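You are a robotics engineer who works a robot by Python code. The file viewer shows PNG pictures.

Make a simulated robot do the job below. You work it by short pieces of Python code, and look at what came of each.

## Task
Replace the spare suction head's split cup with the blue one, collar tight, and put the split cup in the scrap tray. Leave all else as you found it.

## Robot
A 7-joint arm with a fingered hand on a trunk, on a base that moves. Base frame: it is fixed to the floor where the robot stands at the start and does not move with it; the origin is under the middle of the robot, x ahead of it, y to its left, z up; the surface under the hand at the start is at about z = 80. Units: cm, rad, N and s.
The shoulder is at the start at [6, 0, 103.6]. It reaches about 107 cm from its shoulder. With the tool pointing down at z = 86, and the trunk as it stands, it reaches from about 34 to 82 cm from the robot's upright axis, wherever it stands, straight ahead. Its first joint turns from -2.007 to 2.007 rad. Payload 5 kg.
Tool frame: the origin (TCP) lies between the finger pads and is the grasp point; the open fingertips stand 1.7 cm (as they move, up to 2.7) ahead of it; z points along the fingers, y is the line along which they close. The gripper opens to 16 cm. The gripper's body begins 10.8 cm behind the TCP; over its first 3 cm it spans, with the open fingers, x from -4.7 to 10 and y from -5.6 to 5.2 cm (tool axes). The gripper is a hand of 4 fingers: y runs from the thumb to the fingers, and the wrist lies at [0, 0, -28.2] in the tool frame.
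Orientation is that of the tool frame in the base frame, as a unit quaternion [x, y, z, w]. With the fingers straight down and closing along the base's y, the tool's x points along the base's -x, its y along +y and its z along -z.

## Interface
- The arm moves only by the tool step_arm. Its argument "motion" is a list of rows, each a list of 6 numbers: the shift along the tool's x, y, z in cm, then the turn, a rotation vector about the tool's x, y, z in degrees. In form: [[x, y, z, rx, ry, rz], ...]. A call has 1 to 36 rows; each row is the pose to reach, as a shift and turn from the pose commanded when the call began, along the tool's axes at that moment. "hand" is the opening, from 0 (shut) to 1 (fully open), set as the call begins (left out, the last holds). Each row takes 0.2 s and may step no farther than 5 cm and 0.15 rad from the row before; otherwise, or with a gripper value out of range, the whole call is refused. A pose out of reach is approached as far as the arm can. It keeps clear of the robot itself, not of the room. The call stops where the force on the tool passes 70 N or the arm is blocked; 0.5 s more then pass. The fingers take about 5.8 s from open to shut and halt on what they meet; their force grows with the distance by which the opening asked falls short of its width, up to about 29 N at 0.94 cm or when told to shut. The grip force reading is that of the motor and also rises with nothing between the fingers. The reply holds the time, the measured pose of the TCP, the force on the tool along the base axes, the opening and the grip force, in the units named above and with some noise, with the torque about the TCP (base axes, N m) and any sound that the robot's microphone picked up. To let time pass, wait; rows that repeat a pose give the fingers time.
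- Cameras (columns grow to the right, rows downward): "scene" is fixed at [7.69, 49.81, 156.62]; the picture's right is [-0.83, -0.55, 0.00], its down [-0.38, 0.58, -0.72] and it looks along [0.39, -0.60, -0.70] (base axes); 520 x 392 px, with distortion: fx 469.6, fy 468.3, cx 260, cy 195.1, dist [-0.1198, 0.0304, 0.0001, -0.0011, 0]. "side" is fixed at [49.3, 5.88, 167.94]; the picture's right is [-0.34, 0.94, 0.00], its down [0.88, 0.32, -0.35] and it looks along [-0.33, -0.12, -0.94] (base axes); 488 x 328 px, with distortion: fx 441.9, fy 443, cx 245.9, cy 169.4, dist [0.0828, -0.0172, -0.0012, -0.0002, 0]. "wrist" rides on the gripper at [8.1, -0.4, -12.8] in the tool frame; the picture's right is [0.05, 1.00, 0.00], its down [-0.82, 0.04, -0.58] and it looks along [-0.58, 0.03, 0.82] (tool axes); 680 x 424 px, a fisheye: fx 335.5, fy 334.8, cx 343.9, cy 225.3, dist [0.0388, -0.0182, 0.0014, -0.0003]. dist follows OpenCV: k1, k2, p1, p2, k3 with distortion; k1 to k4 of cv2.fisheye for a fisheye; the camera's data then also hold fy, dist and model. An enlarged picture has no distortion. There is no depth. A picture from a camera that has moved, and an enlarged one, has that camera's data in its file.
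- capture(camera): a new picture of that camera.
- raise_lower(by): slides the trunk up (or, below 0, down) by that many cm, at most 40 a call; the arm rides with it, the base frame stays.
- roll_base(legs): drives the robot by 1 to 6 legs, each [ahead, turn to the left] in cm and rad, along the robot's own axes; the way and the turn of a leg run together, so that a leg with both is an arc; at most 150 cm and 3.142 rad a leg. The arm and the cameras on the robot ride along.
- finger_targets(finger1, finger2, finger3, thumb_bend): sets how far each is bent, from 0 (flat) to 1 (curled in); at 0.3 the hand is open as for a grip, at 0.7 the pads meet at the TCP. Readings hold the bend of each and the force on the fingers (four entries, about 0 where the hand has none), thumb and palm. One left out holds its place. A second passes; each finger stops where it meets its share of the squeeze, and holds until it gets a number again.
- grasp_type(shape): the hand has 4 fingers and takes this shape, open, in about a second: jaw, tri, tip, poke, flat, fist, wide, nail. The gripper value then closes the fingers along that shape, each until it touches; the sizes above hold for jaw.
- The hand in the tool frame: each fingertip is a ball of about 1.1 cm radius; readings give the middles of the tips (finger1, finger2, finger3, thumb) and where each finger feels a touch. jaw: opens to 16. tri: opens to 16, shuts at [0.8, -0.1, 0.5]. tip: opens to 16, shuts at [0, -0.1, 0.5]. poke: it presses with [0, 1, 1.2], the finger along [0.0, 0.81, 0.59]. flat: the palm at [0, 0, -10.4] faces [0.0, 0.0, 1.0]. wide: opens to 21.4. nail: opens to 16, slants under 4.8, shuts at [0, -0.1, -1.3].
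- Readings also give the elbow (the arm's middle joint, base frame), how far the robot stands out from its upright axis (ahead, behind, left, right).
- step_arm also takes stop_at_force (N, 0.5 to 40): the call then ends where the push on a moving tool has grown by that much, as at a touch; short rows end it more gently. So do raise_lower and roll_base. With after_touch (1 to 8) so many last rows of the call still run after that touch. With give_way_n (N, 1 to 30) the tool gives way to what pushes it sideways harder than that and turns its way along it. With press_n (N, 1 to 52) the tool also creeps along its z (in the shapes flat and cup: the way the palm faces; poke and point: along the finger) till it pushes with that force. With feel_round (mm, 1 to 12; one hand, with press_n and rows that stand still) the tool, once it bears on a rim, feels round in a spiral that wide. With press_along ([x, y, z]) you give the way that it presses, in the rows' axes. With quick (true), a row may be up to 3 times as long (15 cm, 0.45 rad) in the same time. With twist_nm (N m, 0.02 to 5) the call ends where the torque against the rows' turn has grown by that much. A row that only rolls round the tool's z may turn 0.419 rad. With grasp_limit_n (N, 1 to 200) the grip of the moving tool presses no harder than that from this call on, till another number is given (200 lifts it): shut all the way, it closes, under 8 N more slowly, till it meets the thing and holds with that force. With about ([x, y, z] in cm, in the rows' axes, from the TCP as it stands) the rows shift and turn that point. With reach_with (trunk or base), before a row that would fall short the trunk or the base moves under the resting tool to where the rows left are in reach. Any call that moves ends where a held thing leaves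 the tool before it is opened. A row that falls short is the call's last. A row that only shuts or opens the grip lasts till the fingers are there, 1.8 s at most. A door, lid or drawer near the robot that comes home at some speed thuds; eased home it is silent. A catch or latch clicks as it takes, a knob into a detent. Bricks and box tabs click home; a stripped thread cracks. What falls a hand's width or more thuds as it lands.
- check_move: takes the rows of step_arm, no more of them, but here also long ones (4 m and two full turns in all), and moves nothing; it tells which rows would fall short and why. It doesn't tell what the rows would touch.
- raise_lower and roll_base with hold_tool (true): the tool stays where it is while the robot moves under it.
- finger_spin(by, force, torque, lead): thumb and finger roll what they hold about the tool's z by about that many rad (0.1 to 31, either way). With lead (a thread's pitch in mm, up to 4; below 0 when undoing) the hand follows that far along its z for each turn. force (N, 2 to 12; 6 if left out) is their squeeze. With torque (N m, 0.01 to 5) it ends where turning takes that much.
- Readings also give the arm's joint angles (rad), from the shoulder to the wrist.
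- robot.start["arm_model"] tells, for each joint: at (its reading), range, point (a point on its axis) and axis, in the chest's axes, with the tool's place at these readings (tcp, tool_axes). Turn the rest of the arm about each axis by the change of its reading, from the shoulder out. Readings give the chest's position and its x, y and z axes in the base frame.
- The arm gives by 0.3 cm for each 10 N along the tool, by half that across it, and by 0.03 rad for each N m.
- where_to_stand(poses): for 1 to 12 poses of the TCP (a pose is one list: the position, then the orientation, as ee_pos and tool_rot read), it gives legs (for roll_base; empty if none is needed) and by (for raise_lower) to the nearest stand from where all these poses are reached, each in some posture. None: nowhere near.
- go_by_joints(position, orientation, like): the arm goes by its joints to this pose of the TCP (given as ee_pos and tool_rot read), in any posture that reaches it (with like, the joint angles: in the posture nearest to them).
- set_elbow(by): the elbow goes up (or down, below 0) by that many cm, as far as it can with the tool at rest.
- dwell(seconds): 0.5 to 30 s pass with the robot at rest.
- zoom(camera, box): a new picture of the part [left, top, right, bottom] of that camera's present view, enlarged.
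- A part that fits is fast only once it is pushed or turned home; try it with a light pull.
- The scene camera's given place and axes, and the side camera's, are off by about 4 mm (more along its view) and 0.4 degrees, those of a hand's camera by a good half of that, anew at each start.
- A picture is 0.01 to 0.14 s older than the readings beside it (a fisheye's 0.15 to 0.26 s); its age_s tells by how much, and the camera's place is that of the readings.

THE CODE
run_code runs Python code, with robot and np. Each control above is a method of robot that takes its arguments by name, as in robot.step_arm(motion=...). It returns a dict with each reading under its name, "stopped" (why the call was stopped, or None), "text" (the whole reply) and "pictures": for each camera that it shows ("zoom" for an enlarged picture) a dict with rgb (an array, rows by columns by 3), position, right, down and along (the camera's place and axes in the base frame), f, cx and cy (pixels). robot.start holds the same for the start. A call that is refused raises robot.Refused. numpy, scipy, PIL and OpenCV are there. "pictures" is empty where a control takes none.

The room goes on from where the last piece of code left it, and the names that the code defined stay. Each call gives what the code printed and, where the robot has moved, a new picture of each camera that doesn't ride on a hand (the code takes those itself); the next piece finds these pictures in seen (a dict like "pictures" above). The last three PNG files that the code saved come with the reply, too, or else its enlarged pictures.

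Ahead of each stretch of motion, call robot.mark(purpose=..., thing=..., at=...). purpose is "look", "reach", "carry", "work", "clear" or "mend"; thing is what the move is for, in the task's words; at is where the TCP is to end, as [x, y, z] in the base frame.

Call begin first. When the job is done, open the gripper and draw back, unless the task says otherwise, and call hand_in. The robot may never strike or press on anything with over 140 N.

Request:
begin()

```text
The code runs in /workdir/runs/start0.
time: 0.0
ee_pos: [46.85, 27.75, 112.05]
tool_rot: [0.001, 1.0, 0.0, 0.0]
ft_force: [0.5, 0.0, 0.2]
ft_torque: [0.0, 0.04, 0.02]
opening: 16.0
grip_force: 0.1
shape: jaw
bend: [0.3, 0.3, 0.3, 0.3]
finger forces: [0.0, 0.0, 0.0, 0.0, 0.0, 0.1]
fingertips: [[2.93, 9.02, 0.72], [-0.04, 8.97, 0.74], [-3.01, 9.01, 0.71], [0.04, -9.23, 0.41]]
joint angles: [-0.227, 0.169, 0.426, 1.538, -0.607, 1.744, -1.452]
elbow: [15.63, 3.74, 141.02]
trunk travel left (down, up): [-64.5, 34.5]
robot x, y, heading: [0.13, -0.06, 0.002]
stands out: [52.4, 30.2, 38.0, 34.5]
chest position: [0.02, 0.11, 103.45]
chest axes: [[1.0, 0.0, 0.0], [0.0, 1.0, -0.0001], [0.0, 0.0001, 1.0]]
at 0 s; pictures: scene, side
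```

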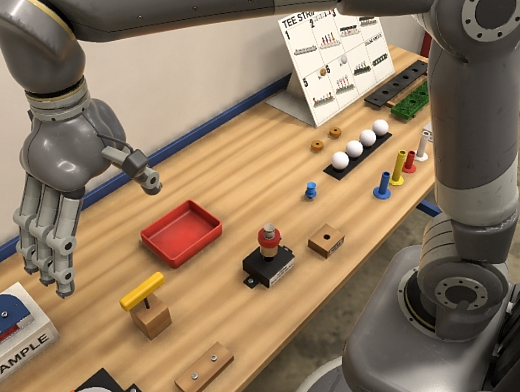

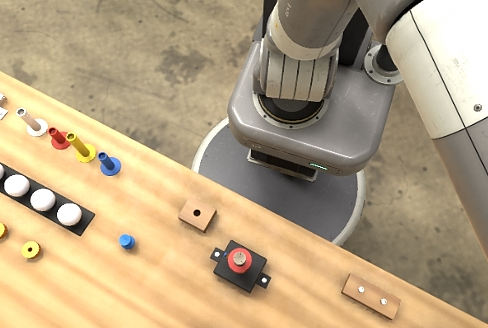

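```python
from PIL import Image
import cv2
def save(p,name,scale=1):
    im=Image.fromarray(np.asarray(p['rgb']).astype(np.uint8))
    if scale!=1: im=im.resize((int(im.width*scale),int(im.height*scale)),Image.LANCZOS)
    im.save(name)
print(robot.start.keys())
z1=robot.zoom(camera='scene',box=[230,205,310,295])
print(z1['text']); print({k:v for k,v in z1['pictures']['zoom'].items() if k!='rgb'}, z1['pictures']['zoom']['rgb'].shape)
save(z1['pictures']['zoom'],'a.png')
z2=robot.zoom(camera='scene',box=[280,170,360,265])
save(z2['pictures']['zoom'],'b.png')
z3=robot.zoom(camera='side',box=[200,230,280,300])
save(z3['pictures']['zoom'],'c.png')
print(robot.start['arm_model'])
```

```text
dict_keys(['stopped', 'text', 'time', 'ee_pos', 'tool_rot', 'ft_force', 'ft_torque', 'opening', 'grip_force', 'shape', 'bend', 'finger forces', 'fingertips', 'joint angles', 'elbow', 'trunk travel left (down, up)', 'robot x, y, heading', 'stands out', 'chest position', 'chest axes', 'pictures', 'arm_model'])
4.30 times; it has an f, cx and cy of its own
{'position': array([  7.69,  49.81, 156.62]), 'right': array([-0.835 , -0.5502,  0.    ]), 'down': array([-0.384 ,  0.5827, -0.7162]), 'along': array([ 0.3941, -0.5981, -0.6979]), 'f': 2021.2, 'cx': 216.3, 'cy': -42.7, 'age_s': 0.059} (392, 520, 3)
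{'at': [-0.22689, 0.16895, 0.42586, 1.53746, -0.60668, 1.74428, -1.45211], 'range': [[-1.95477, 1.95477], [-0.31416, 2.70526], [-2.56563, 2.56563], [0.03491, 2.56563], [-2.86234, 2.86234], [-2.86234, 2.86234], [-3.00197, 3.00197]], 'point': [[6.0, -0.01, -9.99], [6.0, -0.01, 0.01], [7.9, 0.42, 11.45], [15.43, 3.84, 37.54], [25.87, 11.52, 39.94], [46.9, 27.71, 36.74], [46.9, 27.72, 29.74]], 'axis': [[0.0, 0.0001, -1.0], [-0.225, 0.9744, 0.0001], [0.1639, 0.0377, 0.9858], [-0.6018, 0.7956, 0.0696], [0.7867, 0.6055, -0.12], [-0.1026, 0.8603, -0.4994], [0.0001, 0.0009, -1.0]], 'slides': [False, False, False, False, False, False, False], 'tcp': [46.9, 27.73, 8.56], 'tool_axes': [[-1.0, -0.0001, -0.0001], [-0.0001, 1.0, 0.0009], [0.0001, 0.0009, -1.0]]}
at 0 s; pictures: a.png, b.png, c.png
```

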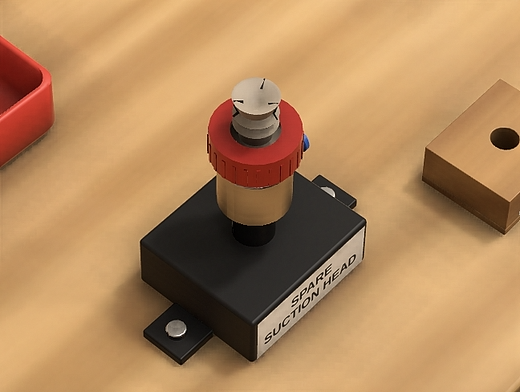

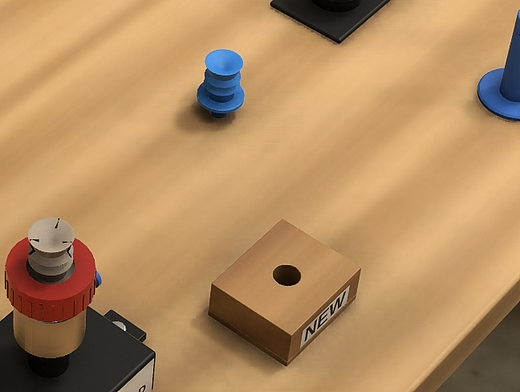

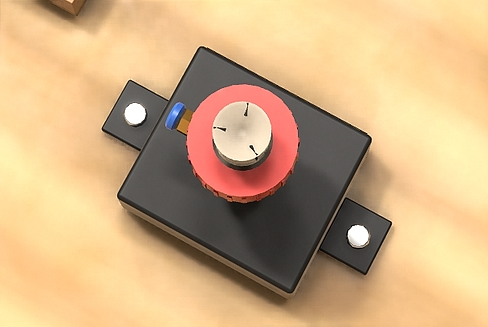

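```python
Z={}
def zm(cam,box,name,scale=2):
    p=robot.zoom(camera=cam,box=box)['pictures']['zoom']; save(p,name+'.png',scale); Z[name]=p; return p
zm('scene',[245,215,295,275],'s_head')
zm('scene',[295,175,327,205],'s_blue')
zm('side',[110,228,146,256],'d_blue')
```

```text
at 0 s; pictures: s_head.png, s_blue.png, d_blue.png
```

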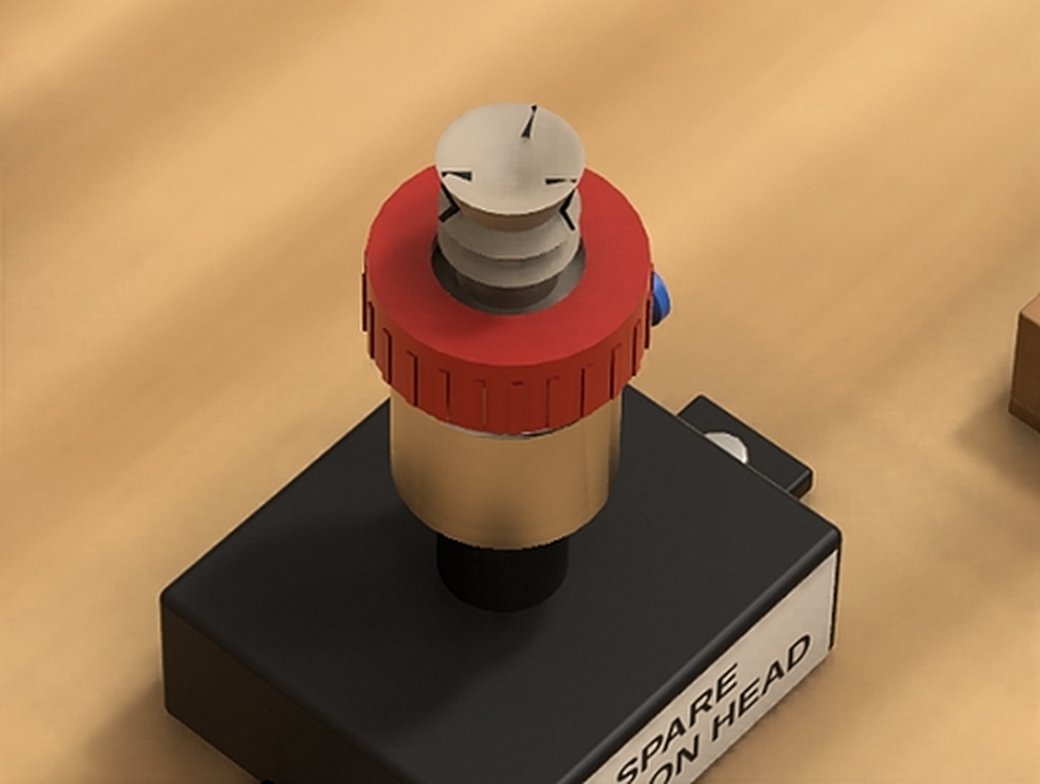

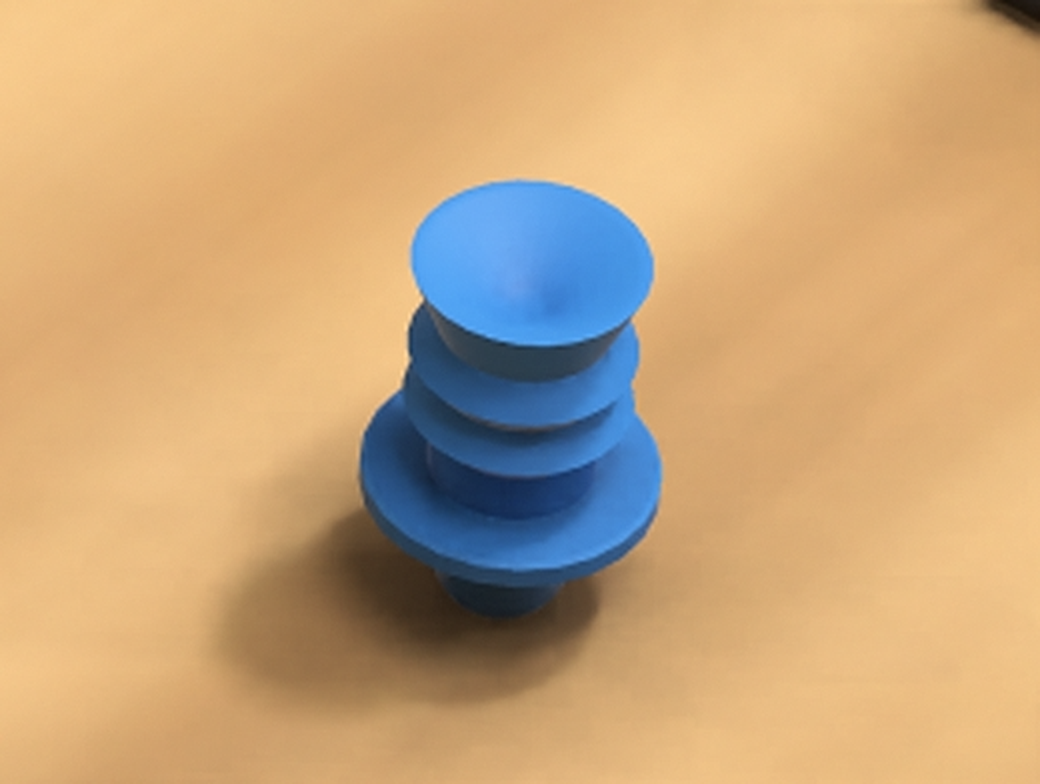

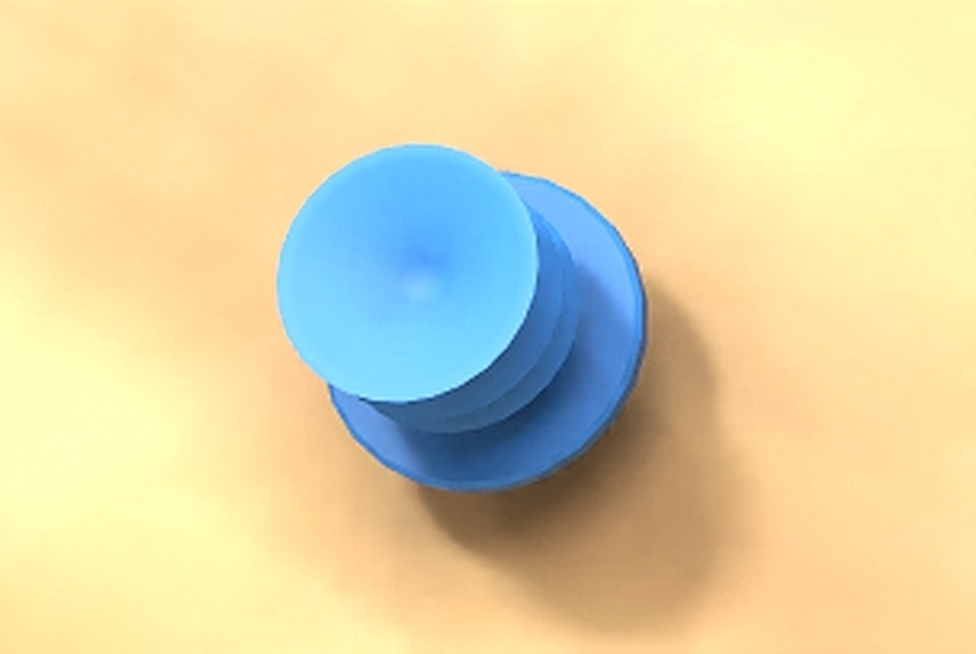

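```python
zm('scene',[100,180,260,392],'s_left')
zm('scene',[260,0,440,150],'s_far')
zm('side',[220,243,260,280],'d_head')
```

```text
at 0 s; pictures: s_left.png, s_far.png, d_head.png
```

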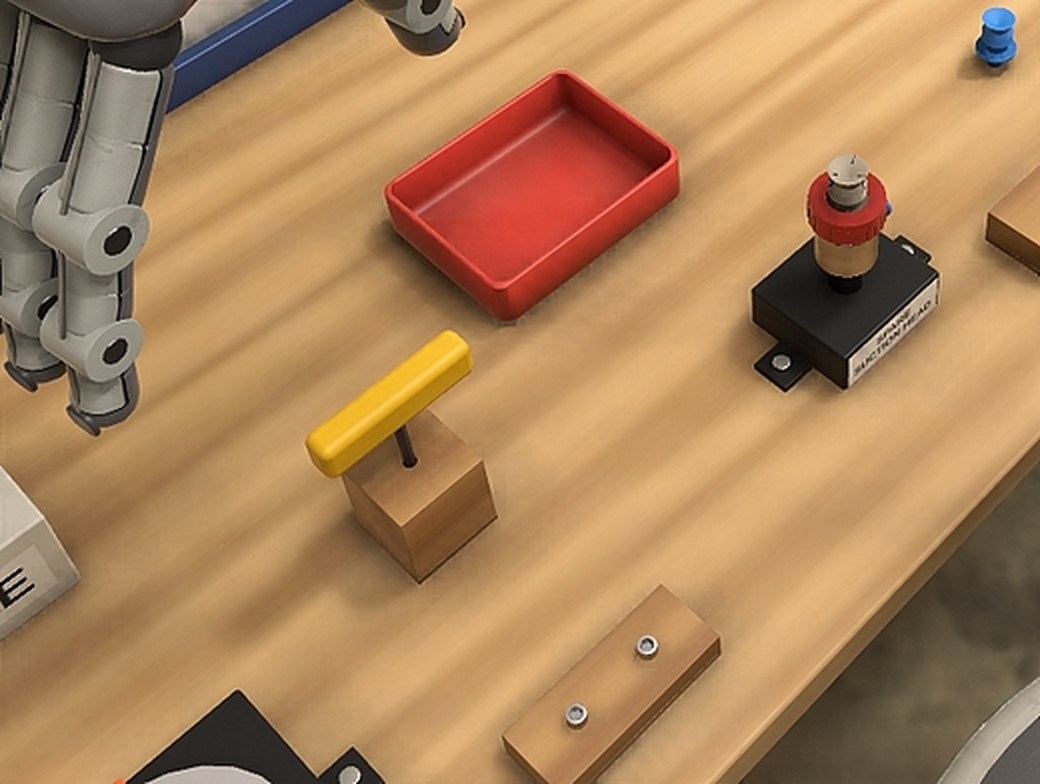

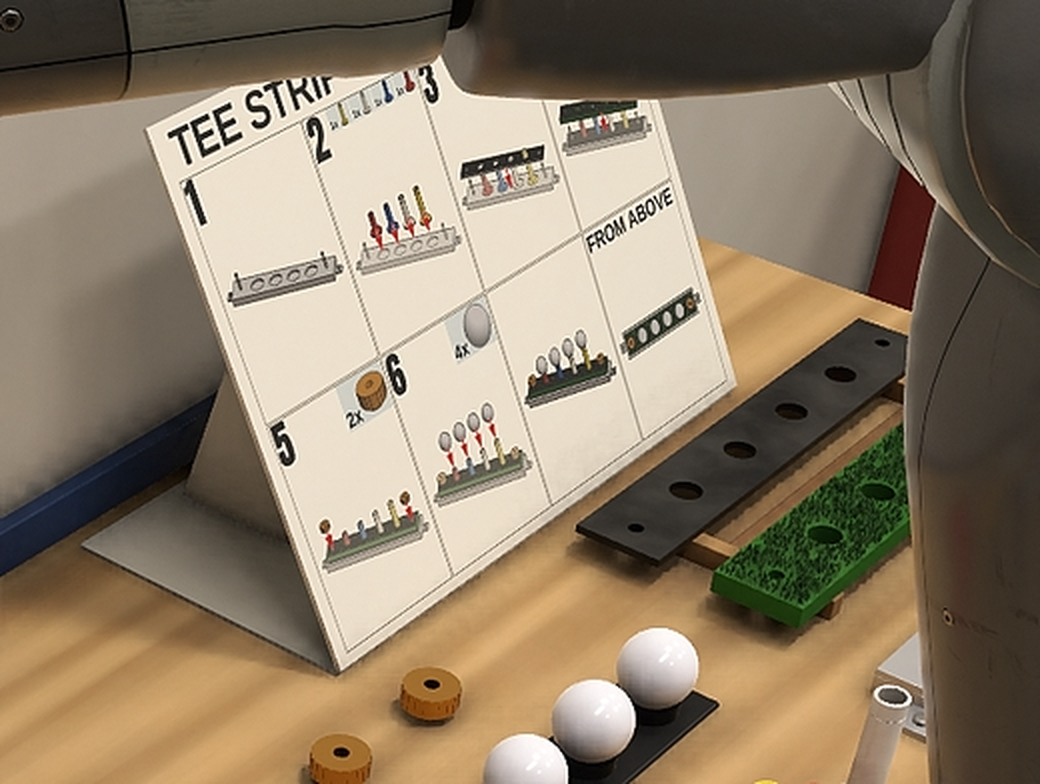

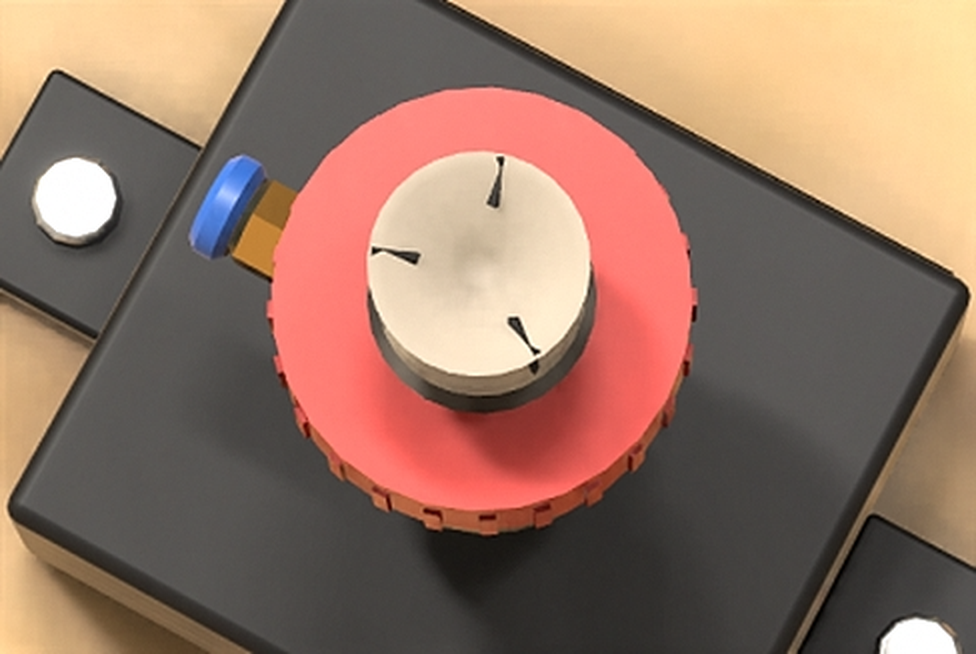

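```python
def ray(p,u,v,scale=1):
    u=(u+0.5)/scale-0.5; v=(v+0.5)/scale-0.5
    f=p['f']; fy=p.get('fy',f)
    if 'dist' in p and p.get('dist') is not None:
        K=np.array([[f,0,p['cx']],[0,fy,p['cy']],[0,0,1]],float)
        pt=np.array([[[u,v]]],float)
        if 'fish' in str(p.get('model')):
            x,y=cv2.fisheye.undistortPoints(pt,K,np.array(p['dist'],float))[0,0]
        else:
            x,y=cv2.undistortPoints(pt,K,np.array(p['dist'],float))[0,0]
    else:
        x=(u-p['cx'])/f; y=(v-p['cy'])/fy
    d=np.array(p['along'])+x*np.array(p['right'])+y*np.array(p['down'])
    return np.array(p['position'],float), d/np.linalg.norm(d)
def tri(rs):
    A=np.zeros((3,3));b=np.zeros(3)
    for o,d in rs:
        M=np.eye(3)-np.outer(d,d);A+=M;b+=M@o
    x=np.linalg.solve(A,b)
    return x,[round(float(np.linalg.norm(np.cross(x-o,d))),2) for o,d in rs]
def onz(r,z):
    o,d=r; return o+d*(z-o[2])/d[2]
def proj(p,X,scale=1):
    X=np.atleast_2d(np.array(X,float))-np.array(p['position'])
    c=np.stack([X@np.array(p['right']),X@np.array(p['down']),X@np.array(p['along'])],1)
    f=p['f']; fy=p.get('fy',f)
    K=np.array([[f,0,p['cx']],[0,fy,p['cy']],[0,0,1]],float)
    if p.get('dist') is not None:
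        if 'fish' in str(p.get('model')):
            uv=cv2.fisheye.projectPoints(c[None],np.zeros(3),np.zeros(3),K,np.array(p['dist'],float))[0][0]
        else:
            uv=cv2.projectPoints(c,np.zeros(3),np.zeros(3),K,np.array(p['dist'],float))[0][:,0]
    else:
        uv=np.stack([c[:,0]/c[:,2]*f+p['cx'],c[:,1]/c[:,2]*fy+p['cy']],1)
    return (uv+0.5)*scale-0.5
np.set_printoptions(precision=3,suppress=True)
print('old cup top',tri([ray(Z['s_head'],510,159,2),ray(Z['d_head'],479,263,2)]))
print('collar top',tri([ray(Z['s_head'],509,258,2),ray(Z['d_head'],483,298,2)]))
print('screw R',tri([ray(Z['s_head'],724,449,2),ray(Z['d_head'],75,198,2)]))
print('blue top',tri([ray(Z['s_blue'],532,263,2),ray(Z['d_blue'],408,272,2)]))
print('blue flange',tri([ray(Z['s_blue'],511,467,2),ray(Z['d_blue'],484,329,2)]))
for k in Z: print(k,Z[k]['f'])
def dia(name,px,X):
    p=Z[name]; return px/2/p['f']*((np.array(X)-p['position'])@p['along'])
w=robot.capture(camera='wrist')['pictures']['wrist']; print({k:v for k,v in w.items() if k!='rgb'}); save(w,'w.png',1.5)
zm('side',[170,190,225,240],'d_block')
zm('scene',[300,215,352,265],'s_block')
```

```text
old cup top (array([38.239,  0.699, 91.933]), [0.2, 0.2])
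collar top (array([38.231,  0.702, 89.794]), [0.21, 0.21])
screw R (array([37.395, -4.515, 80.627]), [0.26, 0.26])
blue top (array([ 41.061, -21.731,  83.638]), [0.25, 0.25])
blue flange (array([ 41.052, -21.728,  81.157]), [0.25, 0.25])
s_head 3040.4
s_blue 6080.8
d_blue 5190.7
s_left 837.3
s_far 1161.3
d_head 3957.1
{'position': array([ 38.93,  27.42, 124.82]), 'right': array([-0.053,  0.999, -0.001]), 'down': array([0.815, 0.044, 0.577]), 'along': array([ 0.577,  0.03 , -0.817]), 'f': 335.5, 'cx': 343.9, 'cy': 225.3, 'fy': 334.8, 'dist': array([ 0.039, -0.018,  0.001, -0.   ]), 'model': 'fisheye', 'age_s': 0.216}
at 0 s; pictures: w.png, d_block.png, s_block.png
```

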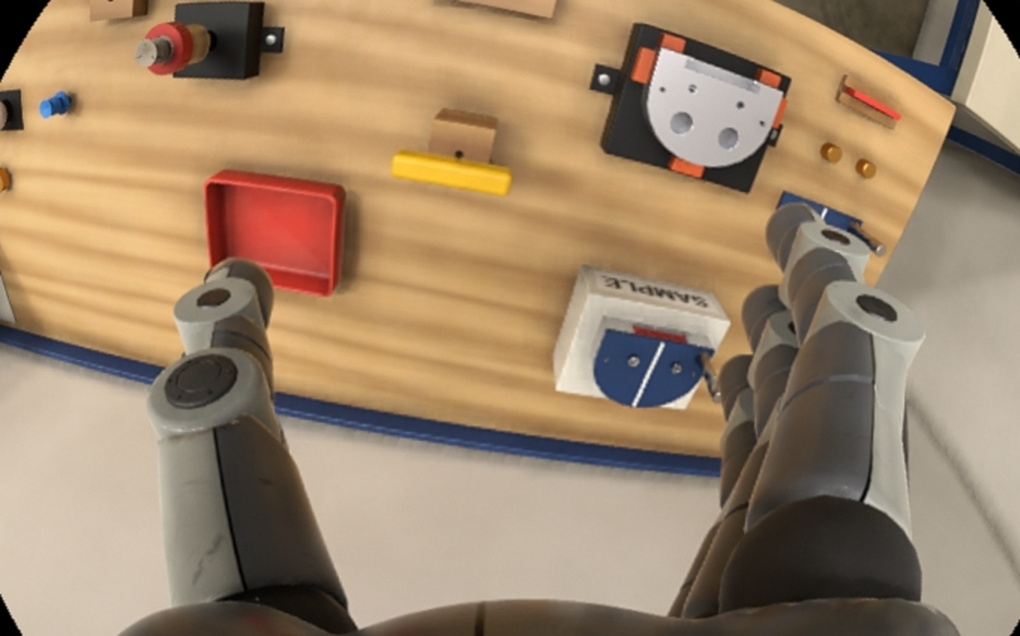

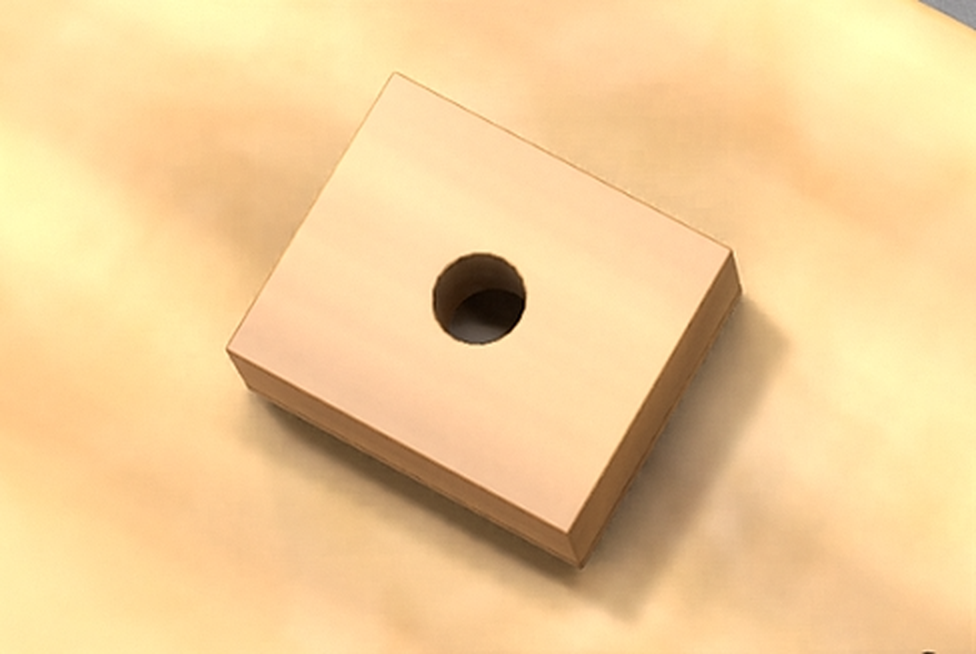

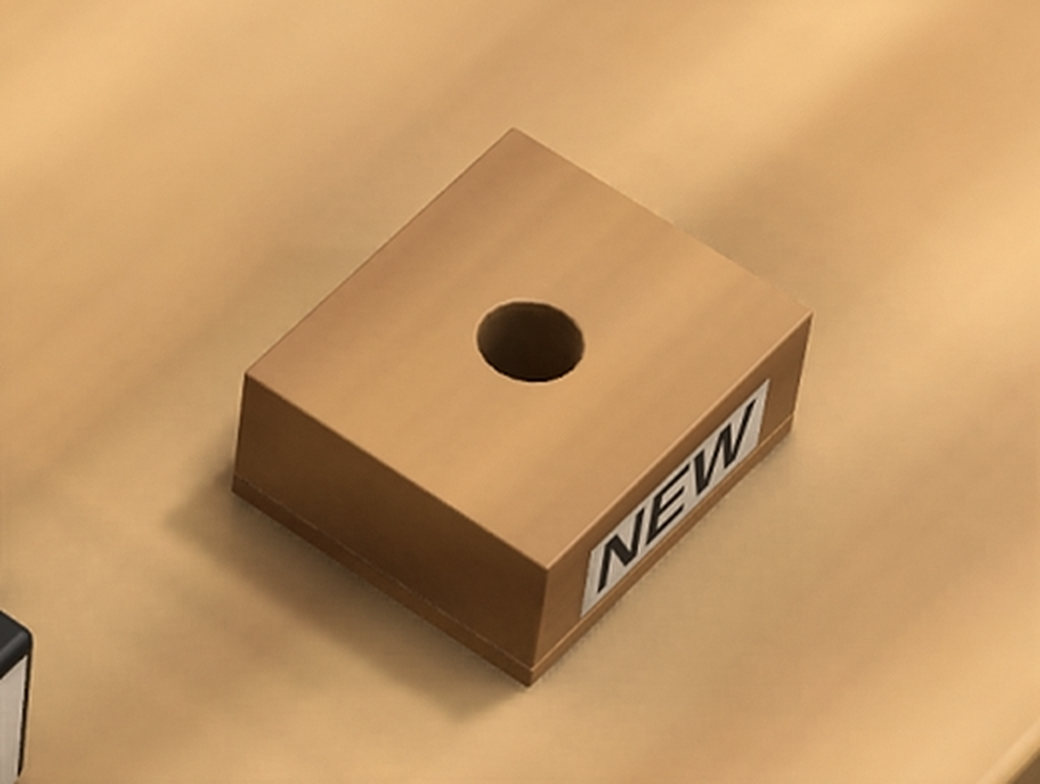

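```python
H=np.array([38.23,0.70,89.8])
print('collar d',dia('d_head',420,H),dia('s_head',286,H))
print('collar hole',dia('d_head',227,H),dia('s_head',154,H))
print('cup d',dia('d_head',224,H+[0,0,2.1]),dia('s_head',149,H+[0,0,2.1]))
print('body d',dia('s_head',230,H-[0,0,3]))
B=np.array([41.06,-21.73,83.6])
print('blue top d',dia('s_blue',242,B),'flange',dia('s_blue',302,B-[0,0,2.5]),'bellows',dia('s_blue',231,B-[0,0,1]),'neck',dia('s_blue',170,B-[0,0,2]),'stem',dia('s_blue',125,B-[0,0,3.5]))
print('block hole',tri([ray(Z['s_block'],530,341,2),ray(Z['d_block'],479,298,2)]),dia('d_block',93,[32,-10,82]))
print('block corner bottom',tri([ray(Z['s_block'],233,490,2),ray(Z['d_block'],582,568,2)]))
print('block corner bottom',tri([ray(Z['s_block'],529,686,2),ray(Z['d_block'],742,292,2)]))
zm('wrist',[75,0,195,70],'w_head')
zm('wrist',[15,50,65,90],'w_blue')
zm('wrist',[120,100,250,210],'w_tray')
```

```text
collar d 4.114460569609057 4.140913093342981
collar hole 2.2237679745267998 2.2297224348769897
cup d 2.1386028515832307 2.1214169775358505
body d 3.40929698230496
blue top d 2.127167762301013 flange 2.69789081189975 bellows 2.043734378617945 neck 1.5138024873371927 stem 1.123849853226549
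block hole (array([ 31.321, -10.993,  82.208]), [0.21, 0.21]) 1.4093007931212385
block corner bottom (array([34.241, -8.399, 79.761]), [0.22, 0.22])
block corner bottom (array([29.327, -7.652, 79.72 ]), [0.22, 0.22])
at 0 s; pictures: w_head.png, w_blue.png, w_tray.png
```

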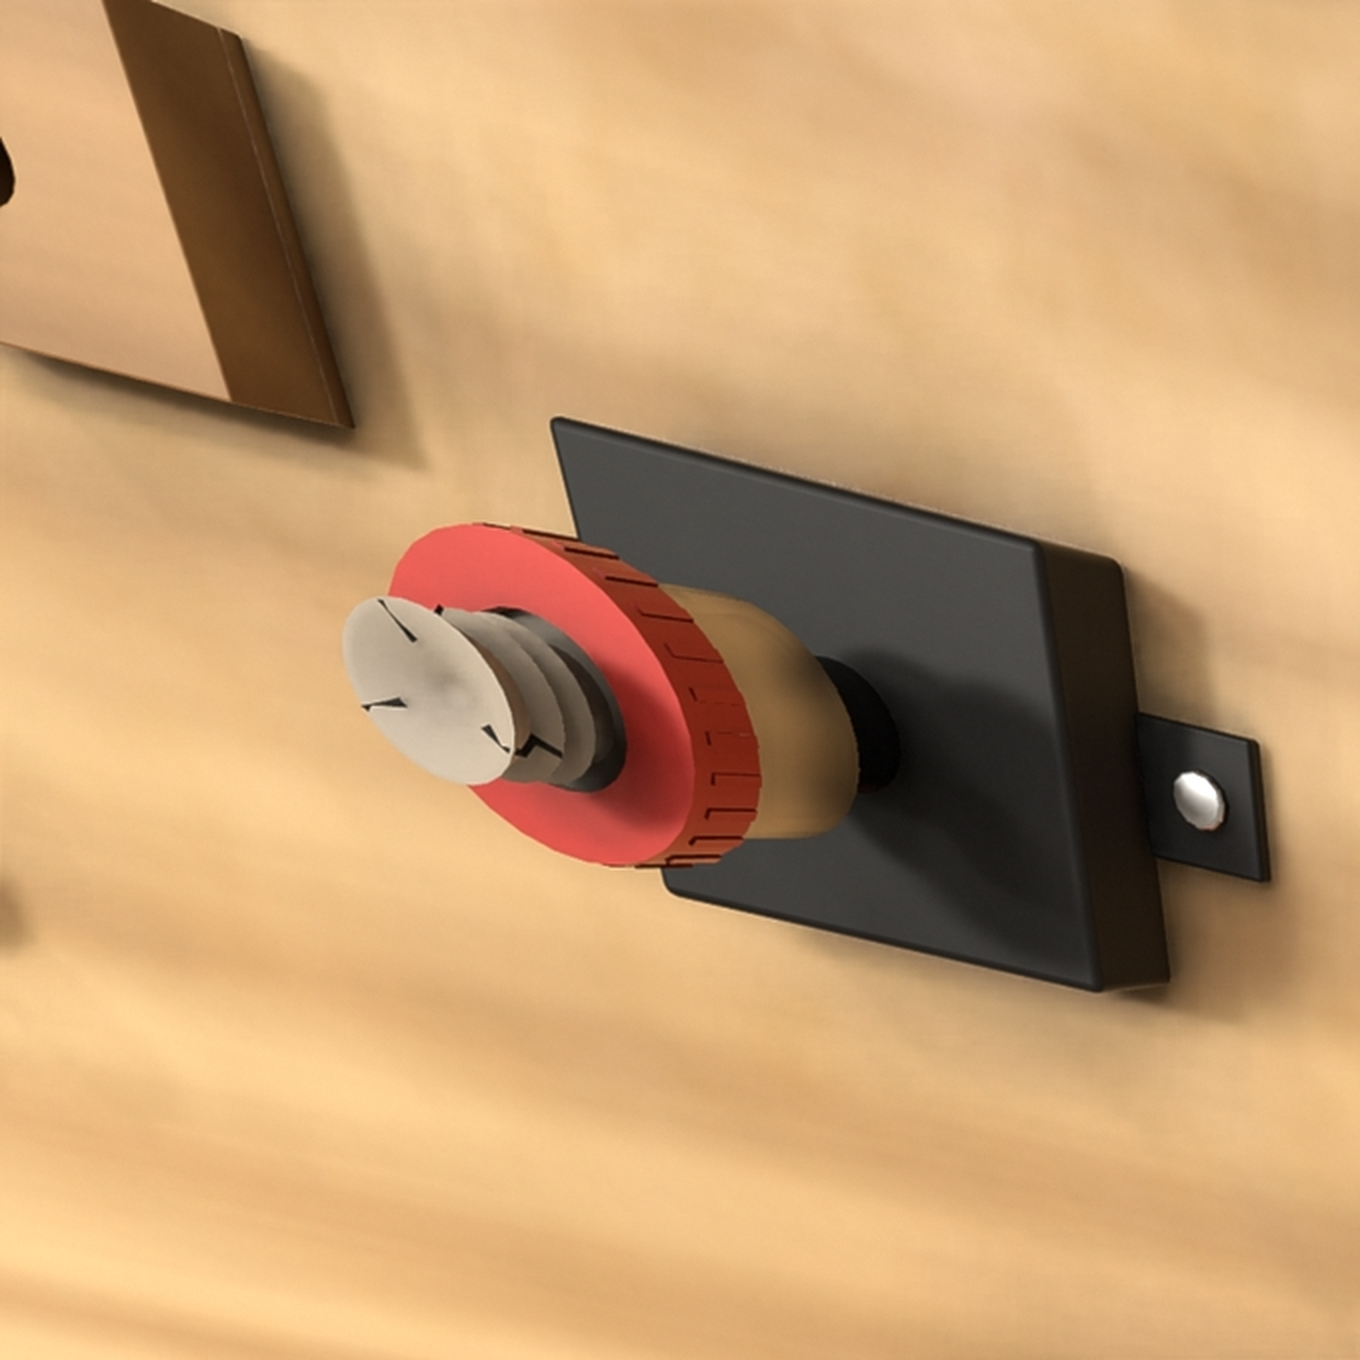

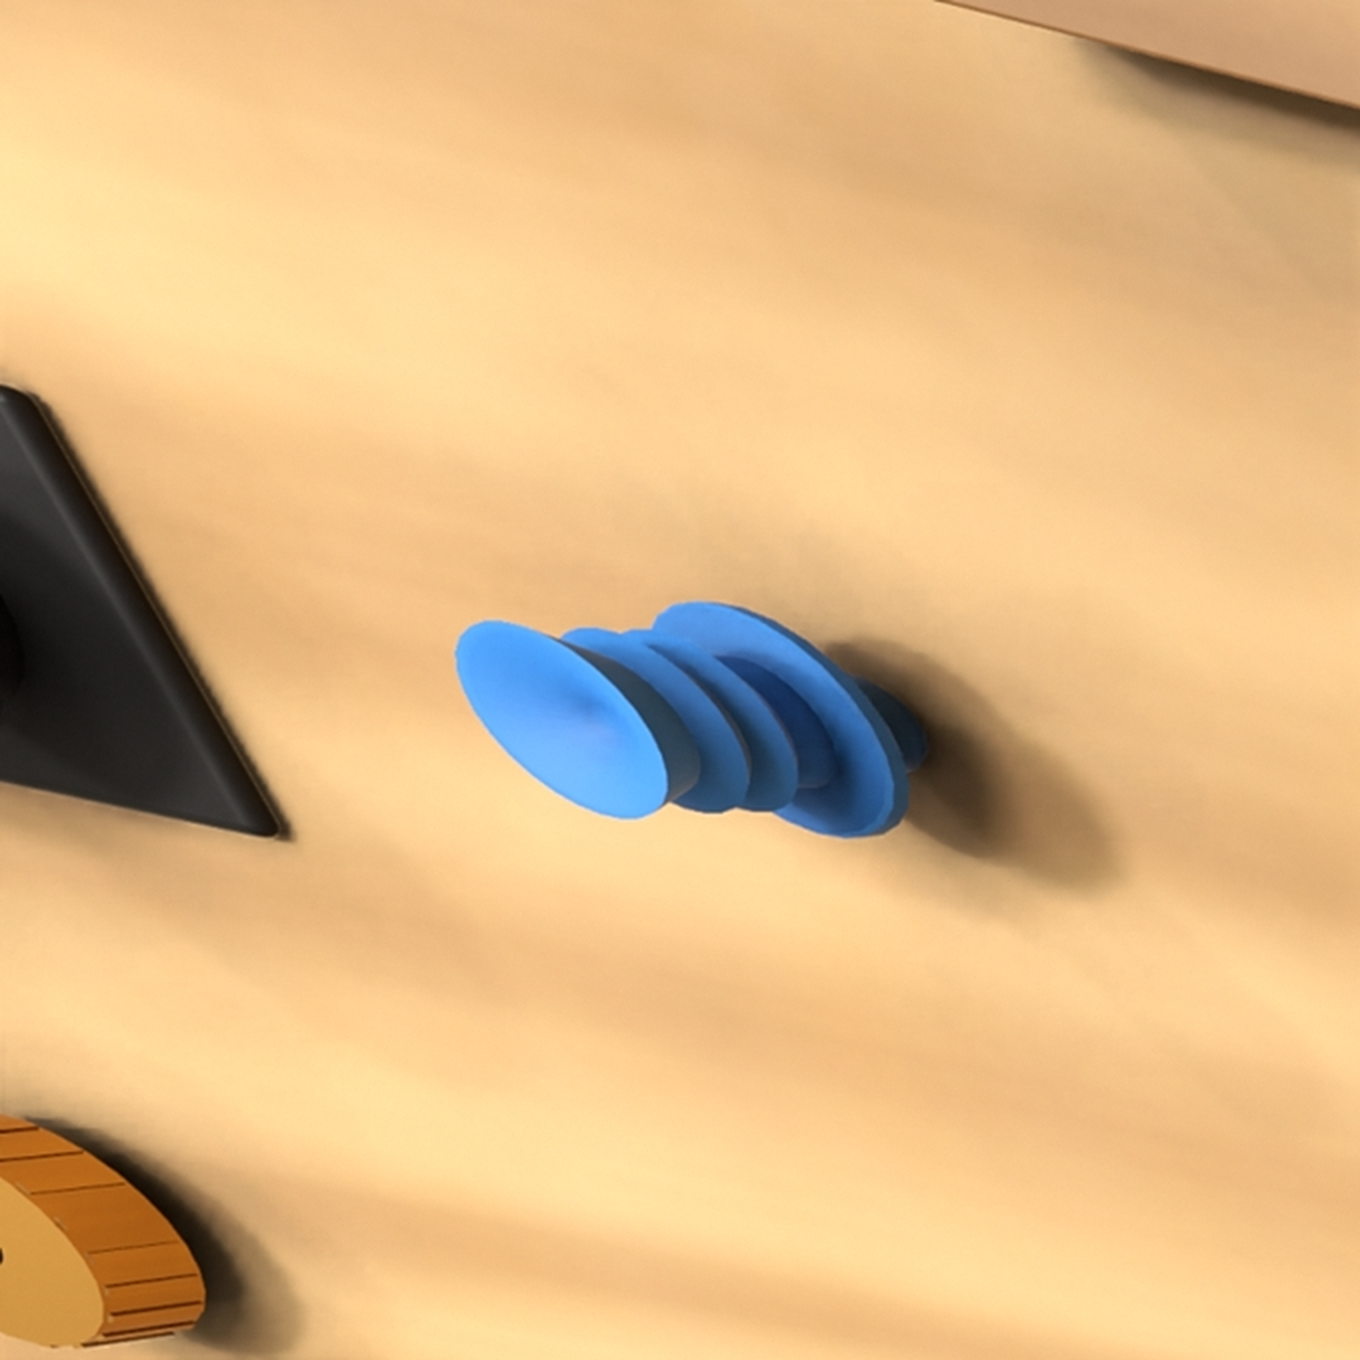

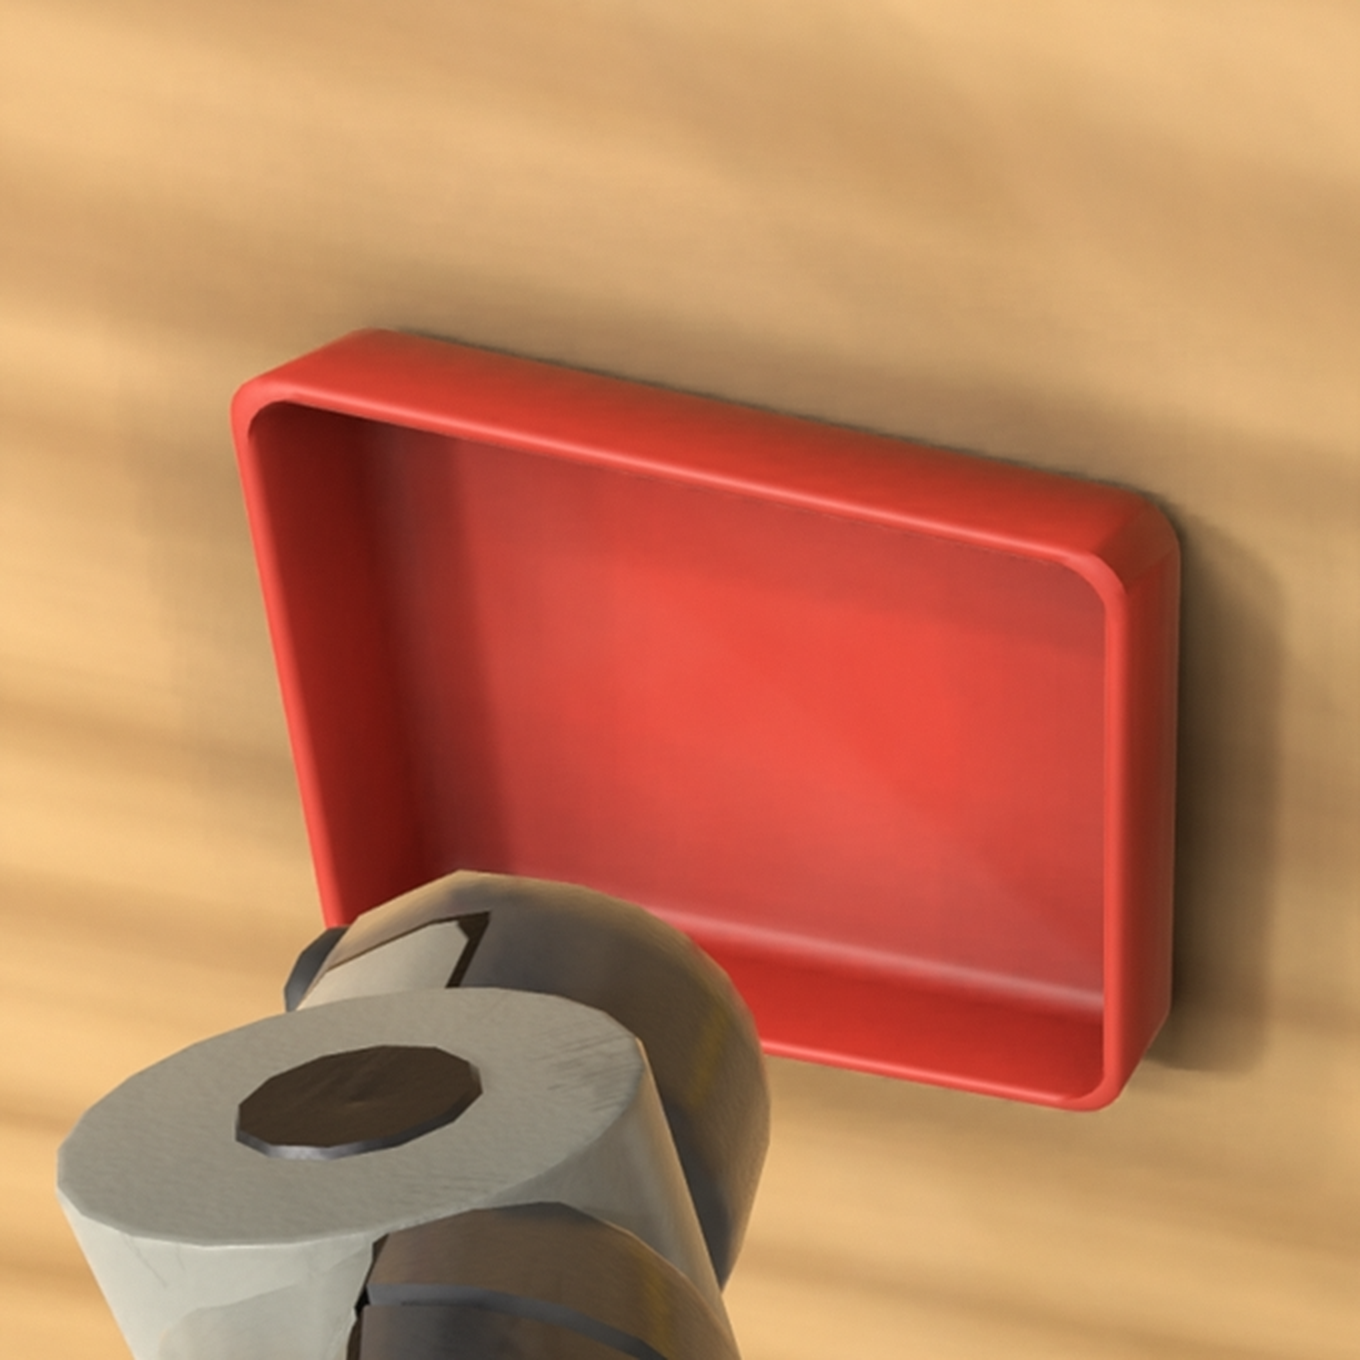

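```python
from scipy.spatial.transform import Rotation as Rot, Slerp
print('cup top',tri([ray(Z['s_head'],510,159,2),ray(Z['d_head'],479,263,2),ray(Z['w_head'],429,691,2)]))
print('blue top',tri([ray(Z['s_blue'],532,263,2),ray(Z['d_blue'],408,272,2),ray(Z['w_blue'],562,720,2)]))
print('fitting',tri([ray(Z['s_head'],640,292,2),ray(Z['d_head'],226,207,2)]))
print('tray c1',tri([ray(Z['s_left'],679,151,2),ray(Z['w_tray'],240,388,2)]))
print('tray c2',tri([ray(Z['s_left'],499,288,2),ray(Z['w_tray'],1112,568,2)]))
print('tray c3',tri([ray(Z['s_left'],386,188,2),ray(Z['w_tray'],1110,1104,2)]))
print('tray c4',onz(ray(Z['s_left'],562,71,2),82.7))
def Rdown(yaw): return Rot.from_euler('z',yaw,degrees=True)*Rot.from_quat([0,1,0,0])
class S: pass
S.p=np.array(robot.start['ee_pos'],float); S.R=Rot.from_quat(robot.start['tool_rot']); S.last=robot.start
def rel(p,R):
    return list(S.R.inv().apply(np.array(p,float)-S.p))+list(np.degrees((S.R.inv()*R).as_rotvec()))
for yaw in (-90,-100):
    rows=[rel(p,Rdown(yaw)) for p in ([38.2,0.7,100],[38.2,0.7,89.8],[38.2,0.7,97],[47,-10,95],[47,-10,81.5],[47,-10,95],[54,4,95],[54,4,84],[54,4,95],[41,-21.7,95],[41,-21.7,83])]
    print(robot.check_move(motion=rows)['text'])
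```

```text
cup top (array([38.384,  0.666, 91.758]), [0.31, 0.15, 0.25])
blue top (array([ 41.191, -21.795,  83.501]), [0.34, 0.19, 0.22])
fitting (array([37.764, -2.321, 86.386]), [0.21, 0.21])
tray c1 (array([52.214, -2.598, 81.724]), [0.25, 0.25])
tray c2 (array([54.093, 11.554, 82.464]), [0.18, 0.18])
tray c3 (array([63.846, 10.166, 83.463]), [0.25, 0.25])
tray c4 [61.885 -3.625 82.7  ]
every row is in reach
fingertips at the last pose, as now bent (base frame): [[50.2, -18.7, 82.3], [50.2, -21.7, 82.3], [50.2, -24.7, 82.3], [32.0, -21.7, 82.6]]
every row is in reach
fingertips at the last pose, as now bent (base frame): [[50.5, -20.3, 82.3], [50.0, -23.2, 82.3], [49.5, -26.2, 82.3], [32.1, -20.1, 82.6]]
at 0 s; pictures: scene, side
```

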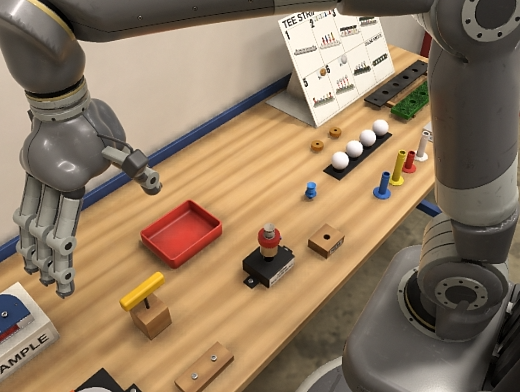

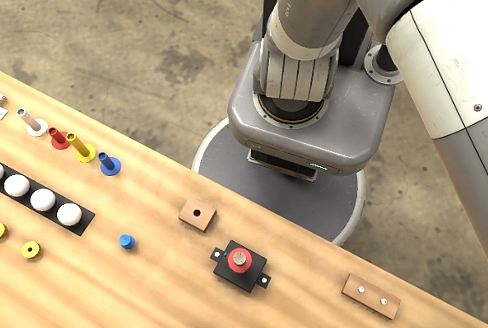

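```python
def show(r,keys=('stopped','time','ee_pos','tool_rot','ft_force','ft_torque','opening','grip_force','finger forces','fingertips')):
    print(r['text'])
def sync(r):
    S.p=np.array(r['ee_pos'],float); S.R=Rot.from_quat(r['tool_rot'])
def path(pts,R=None,vmax=3.5,wmax=0.12,nmin=2,hold=0,smooth=True,round_=0,**kw):
    """through the points (corners rounded), turning to R on the way"""
    R=S.R if R is None else R
    P=[S.p]+[np.array(p,float) for p in pts]
    if round_>0 and len(P)>2:
        Q=[P[0]]
        for a,b,c in zip(P[:-2],P[1:-1],P[2:]):
            r1=min(round_,np.linalg.norm(a-b)/2); r2=min(round_,np.linalg.norm(c-b)/2)
            s=b+(a-b)/np.linalg.norm(a-b)*r1; e=b+(c-b)/np.linalg.norm(c-b)*r2
            for t in np.linspace(0,1,9): Q.append((1-t)**2*s+2*t*(1-t)*b+t*t*e)
        P=Q+[P[-1]]
    P=np.array(P); L=np.r_[0,np.cumsum(np.linalg.norm(np.diff(P,axis=0),axis=1)+1e-9)]
    rv=(S.R.inv()*R).as_rotvec()
    k=1.5 if smooth else 1.0
    n=int(max(nmin,np.ceil(k*L[-1]/vmax),np.ceil(k*np.linalg.norm(rv)/wmax)))
    n=min(n,36-hold)
    rows=[]
    for i in range(1,n+1):
        t=i/n; s=t*t*(3-2*t) if smooth else t
        p=np.array([np.interp(s*L[-1],L,P[:,j]) for j in range(3)])
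        rows.append([float(x) for x in list(S.R.inv().apply(p-S.p))+list(np.degrees(rv*s))])
    rows+= [rows[-1]]*hold
    r=robot.step_arm(motion=rows,**kw)
    S.last=r
    if r['stopped'] or 'press_n' in kw or 'give_way_n' in kw: sync(r)
    else: S.p=P[-1].copy(); S.R=R
    return r
S.R=Rdown(0)
robot.mark(purpose='reach',thing='collar',at=[38.4,0.7,89.9])
r=robot.grasp_type(shape='tip'); show(r)
r=path([[38.4,0.7,102],[38.4,0.7,97]],Rdown(-100),round_=6,wmax=0.14,hand=0.4); show(r)
w=robot.capture(camera='wrist')['pictures']['wrist']; save(w,'w.png',1.5); Z['w1']=w
```

```text
time: 0.9
ee_pos: [46.85, 27.76, 112.05]
tool_rot: [0.001, 1.0, 0.0, 0.0]
ft_force: [1.1, -0.1, -0.2]
ft_torque: [0.02, -0.01, 0.0]
opening: 16.0
grip_force: 0.0
shape: tip
bend: [0.02, 0.3, 0.02, 0.25]
finger forces: [0.0, 0.0, 0.0, 0.1, 0.1, 0.0]
fingertips: [[2.94, 12.37, -1.39], [-0.04, 8.97, 0.74], [-3.02, 12.43, -1.39], [0.05, -9.28, 0.37]]
joint angles: [-0.227, 0.169, 0.426, 1.538, -0.606, 1.744, -1.452]
elbow: [15.63, 3.74, 141.02]
trunk travel left (down, up): [-64.5, 34.5]
robot x, y, heading: [0.13, -0.06, 0.002]
stands out: [52.4, 30.2, 41.6, 34.5]
chest position: [0.03, 0.11, 103.45]
chest axes: [[1.0, 0.0, 0.0], [0.0, 1.0, -0.0001], [0.0, 0.0001, 1.0]]
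time: 5.2
ee_pos: [38.37, 0.62, 96.93]
tool_rot: [0.765, 0.644, 0.001, 0.001]
ft_force: [-0.1, 0.0, -0.3]
ft_torque: [0.01, -0.02, -0.03]
opening: 6.35
grip_force: 0.0
shape: tip
bend: [0.01, 0.54, 0.01, 0.54]
finger forces: [0.0, 0.0, 0.0, 0.0, 0.0, 0.1]
fingertips: [[3.0, 12.5, -1.49], [-0.02, 4.23, 0.51], [-3.04, 12.54, -1.54], [0.0, -4.54, 0.46]]
joint angles: [0.145, -0.187, 0.147, 2.306, -0.295, 1.196, -0.175]
elbow: [2.67, 0.97, 142.31]
joints allow a turn about the tool's z of: [3.316, -2.967]
trunk travel left (down, up): [-64.5, 34.5]
robot x, y, heading: [0.13, -0.06, 0.002]
stands out: [52.9, 30.2, 34.5, 34.5]
chest position: [0.02, 0.1, 103.45]
chest axes: [[1.0, 0.0, -0.0001], [0.0, 1.0, 0.0], [0.0001, 0.0, 1.0]]
at 5 s; pictures: scene, side, w.png
```

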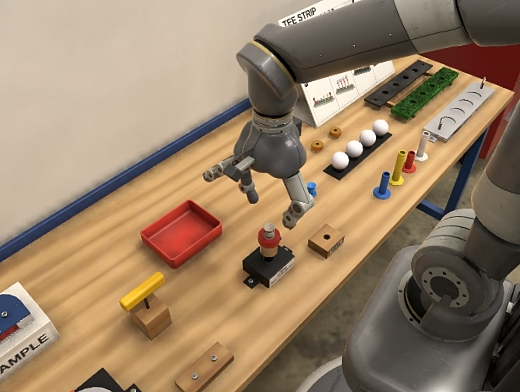

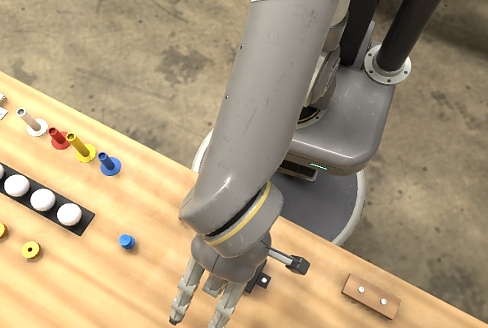

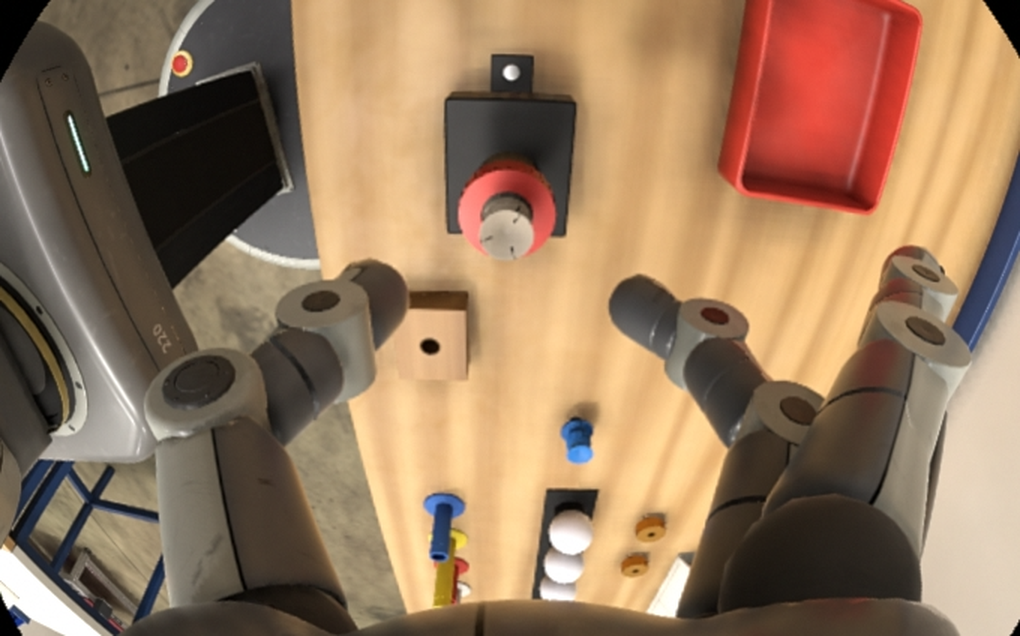

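```python
POSE={}
def wz(box,name,scale=1.5):
    p=robot.zoom(camera='wrist',box=box)['pictures']['zoom']; save(p,name+'.png',scale); Z[name]=p; POSE[name]=(np.array(S.last['ee_pos']),np.array(S.last['tool_rot']),S.last['fingertips']); return p
c=robot.capture(camera='wrist'); print(c.keys()); print(c['text'])
wz([350,265,420,320],'w1_blue')
wz([250,185,330,265],'w1_block')
p=wz([280,30,400,180],'w1_base')
p=wz([295,100,381,182],'w1_head'); print({k:v for k,v in p.items() if k!='rgb'})
p=wz([190,130,500,280],'w1_tips')
zm('scene',[225,165,325,255],'s1')
for k in ['w1','w1_blue','w1_block','w1_base','w1_head','w1_tips']: print(Z[k]['position'])
```

```text
dict_keys(['stopped', 'text', 'taken', 'pictures'])
taken
{'position': array([ 39.39,   8.62, 109.79]), 'right': array([ 0.993, -0.12 ,  0.005]), 'down': array([-0.102, -0.811,  0.576]), 'along': array([-0.065, -0.572, -0.818]), 'f': 2528.3, 'cx': 387.3, 'cy': 1001.2, 'age_s': 0.225}
[ 39.39   8.62 109.79]
[ 39.39   8.62 109.79]
[ 39.39   8.62 109.79]
[ 39.39   8.62 109.79]
[ 39.39   8.62 109.79]
[ 39.39   8.62 109.79]
at 5 s; pictures: w1_head.png, w1_tips.png, s1.png
```

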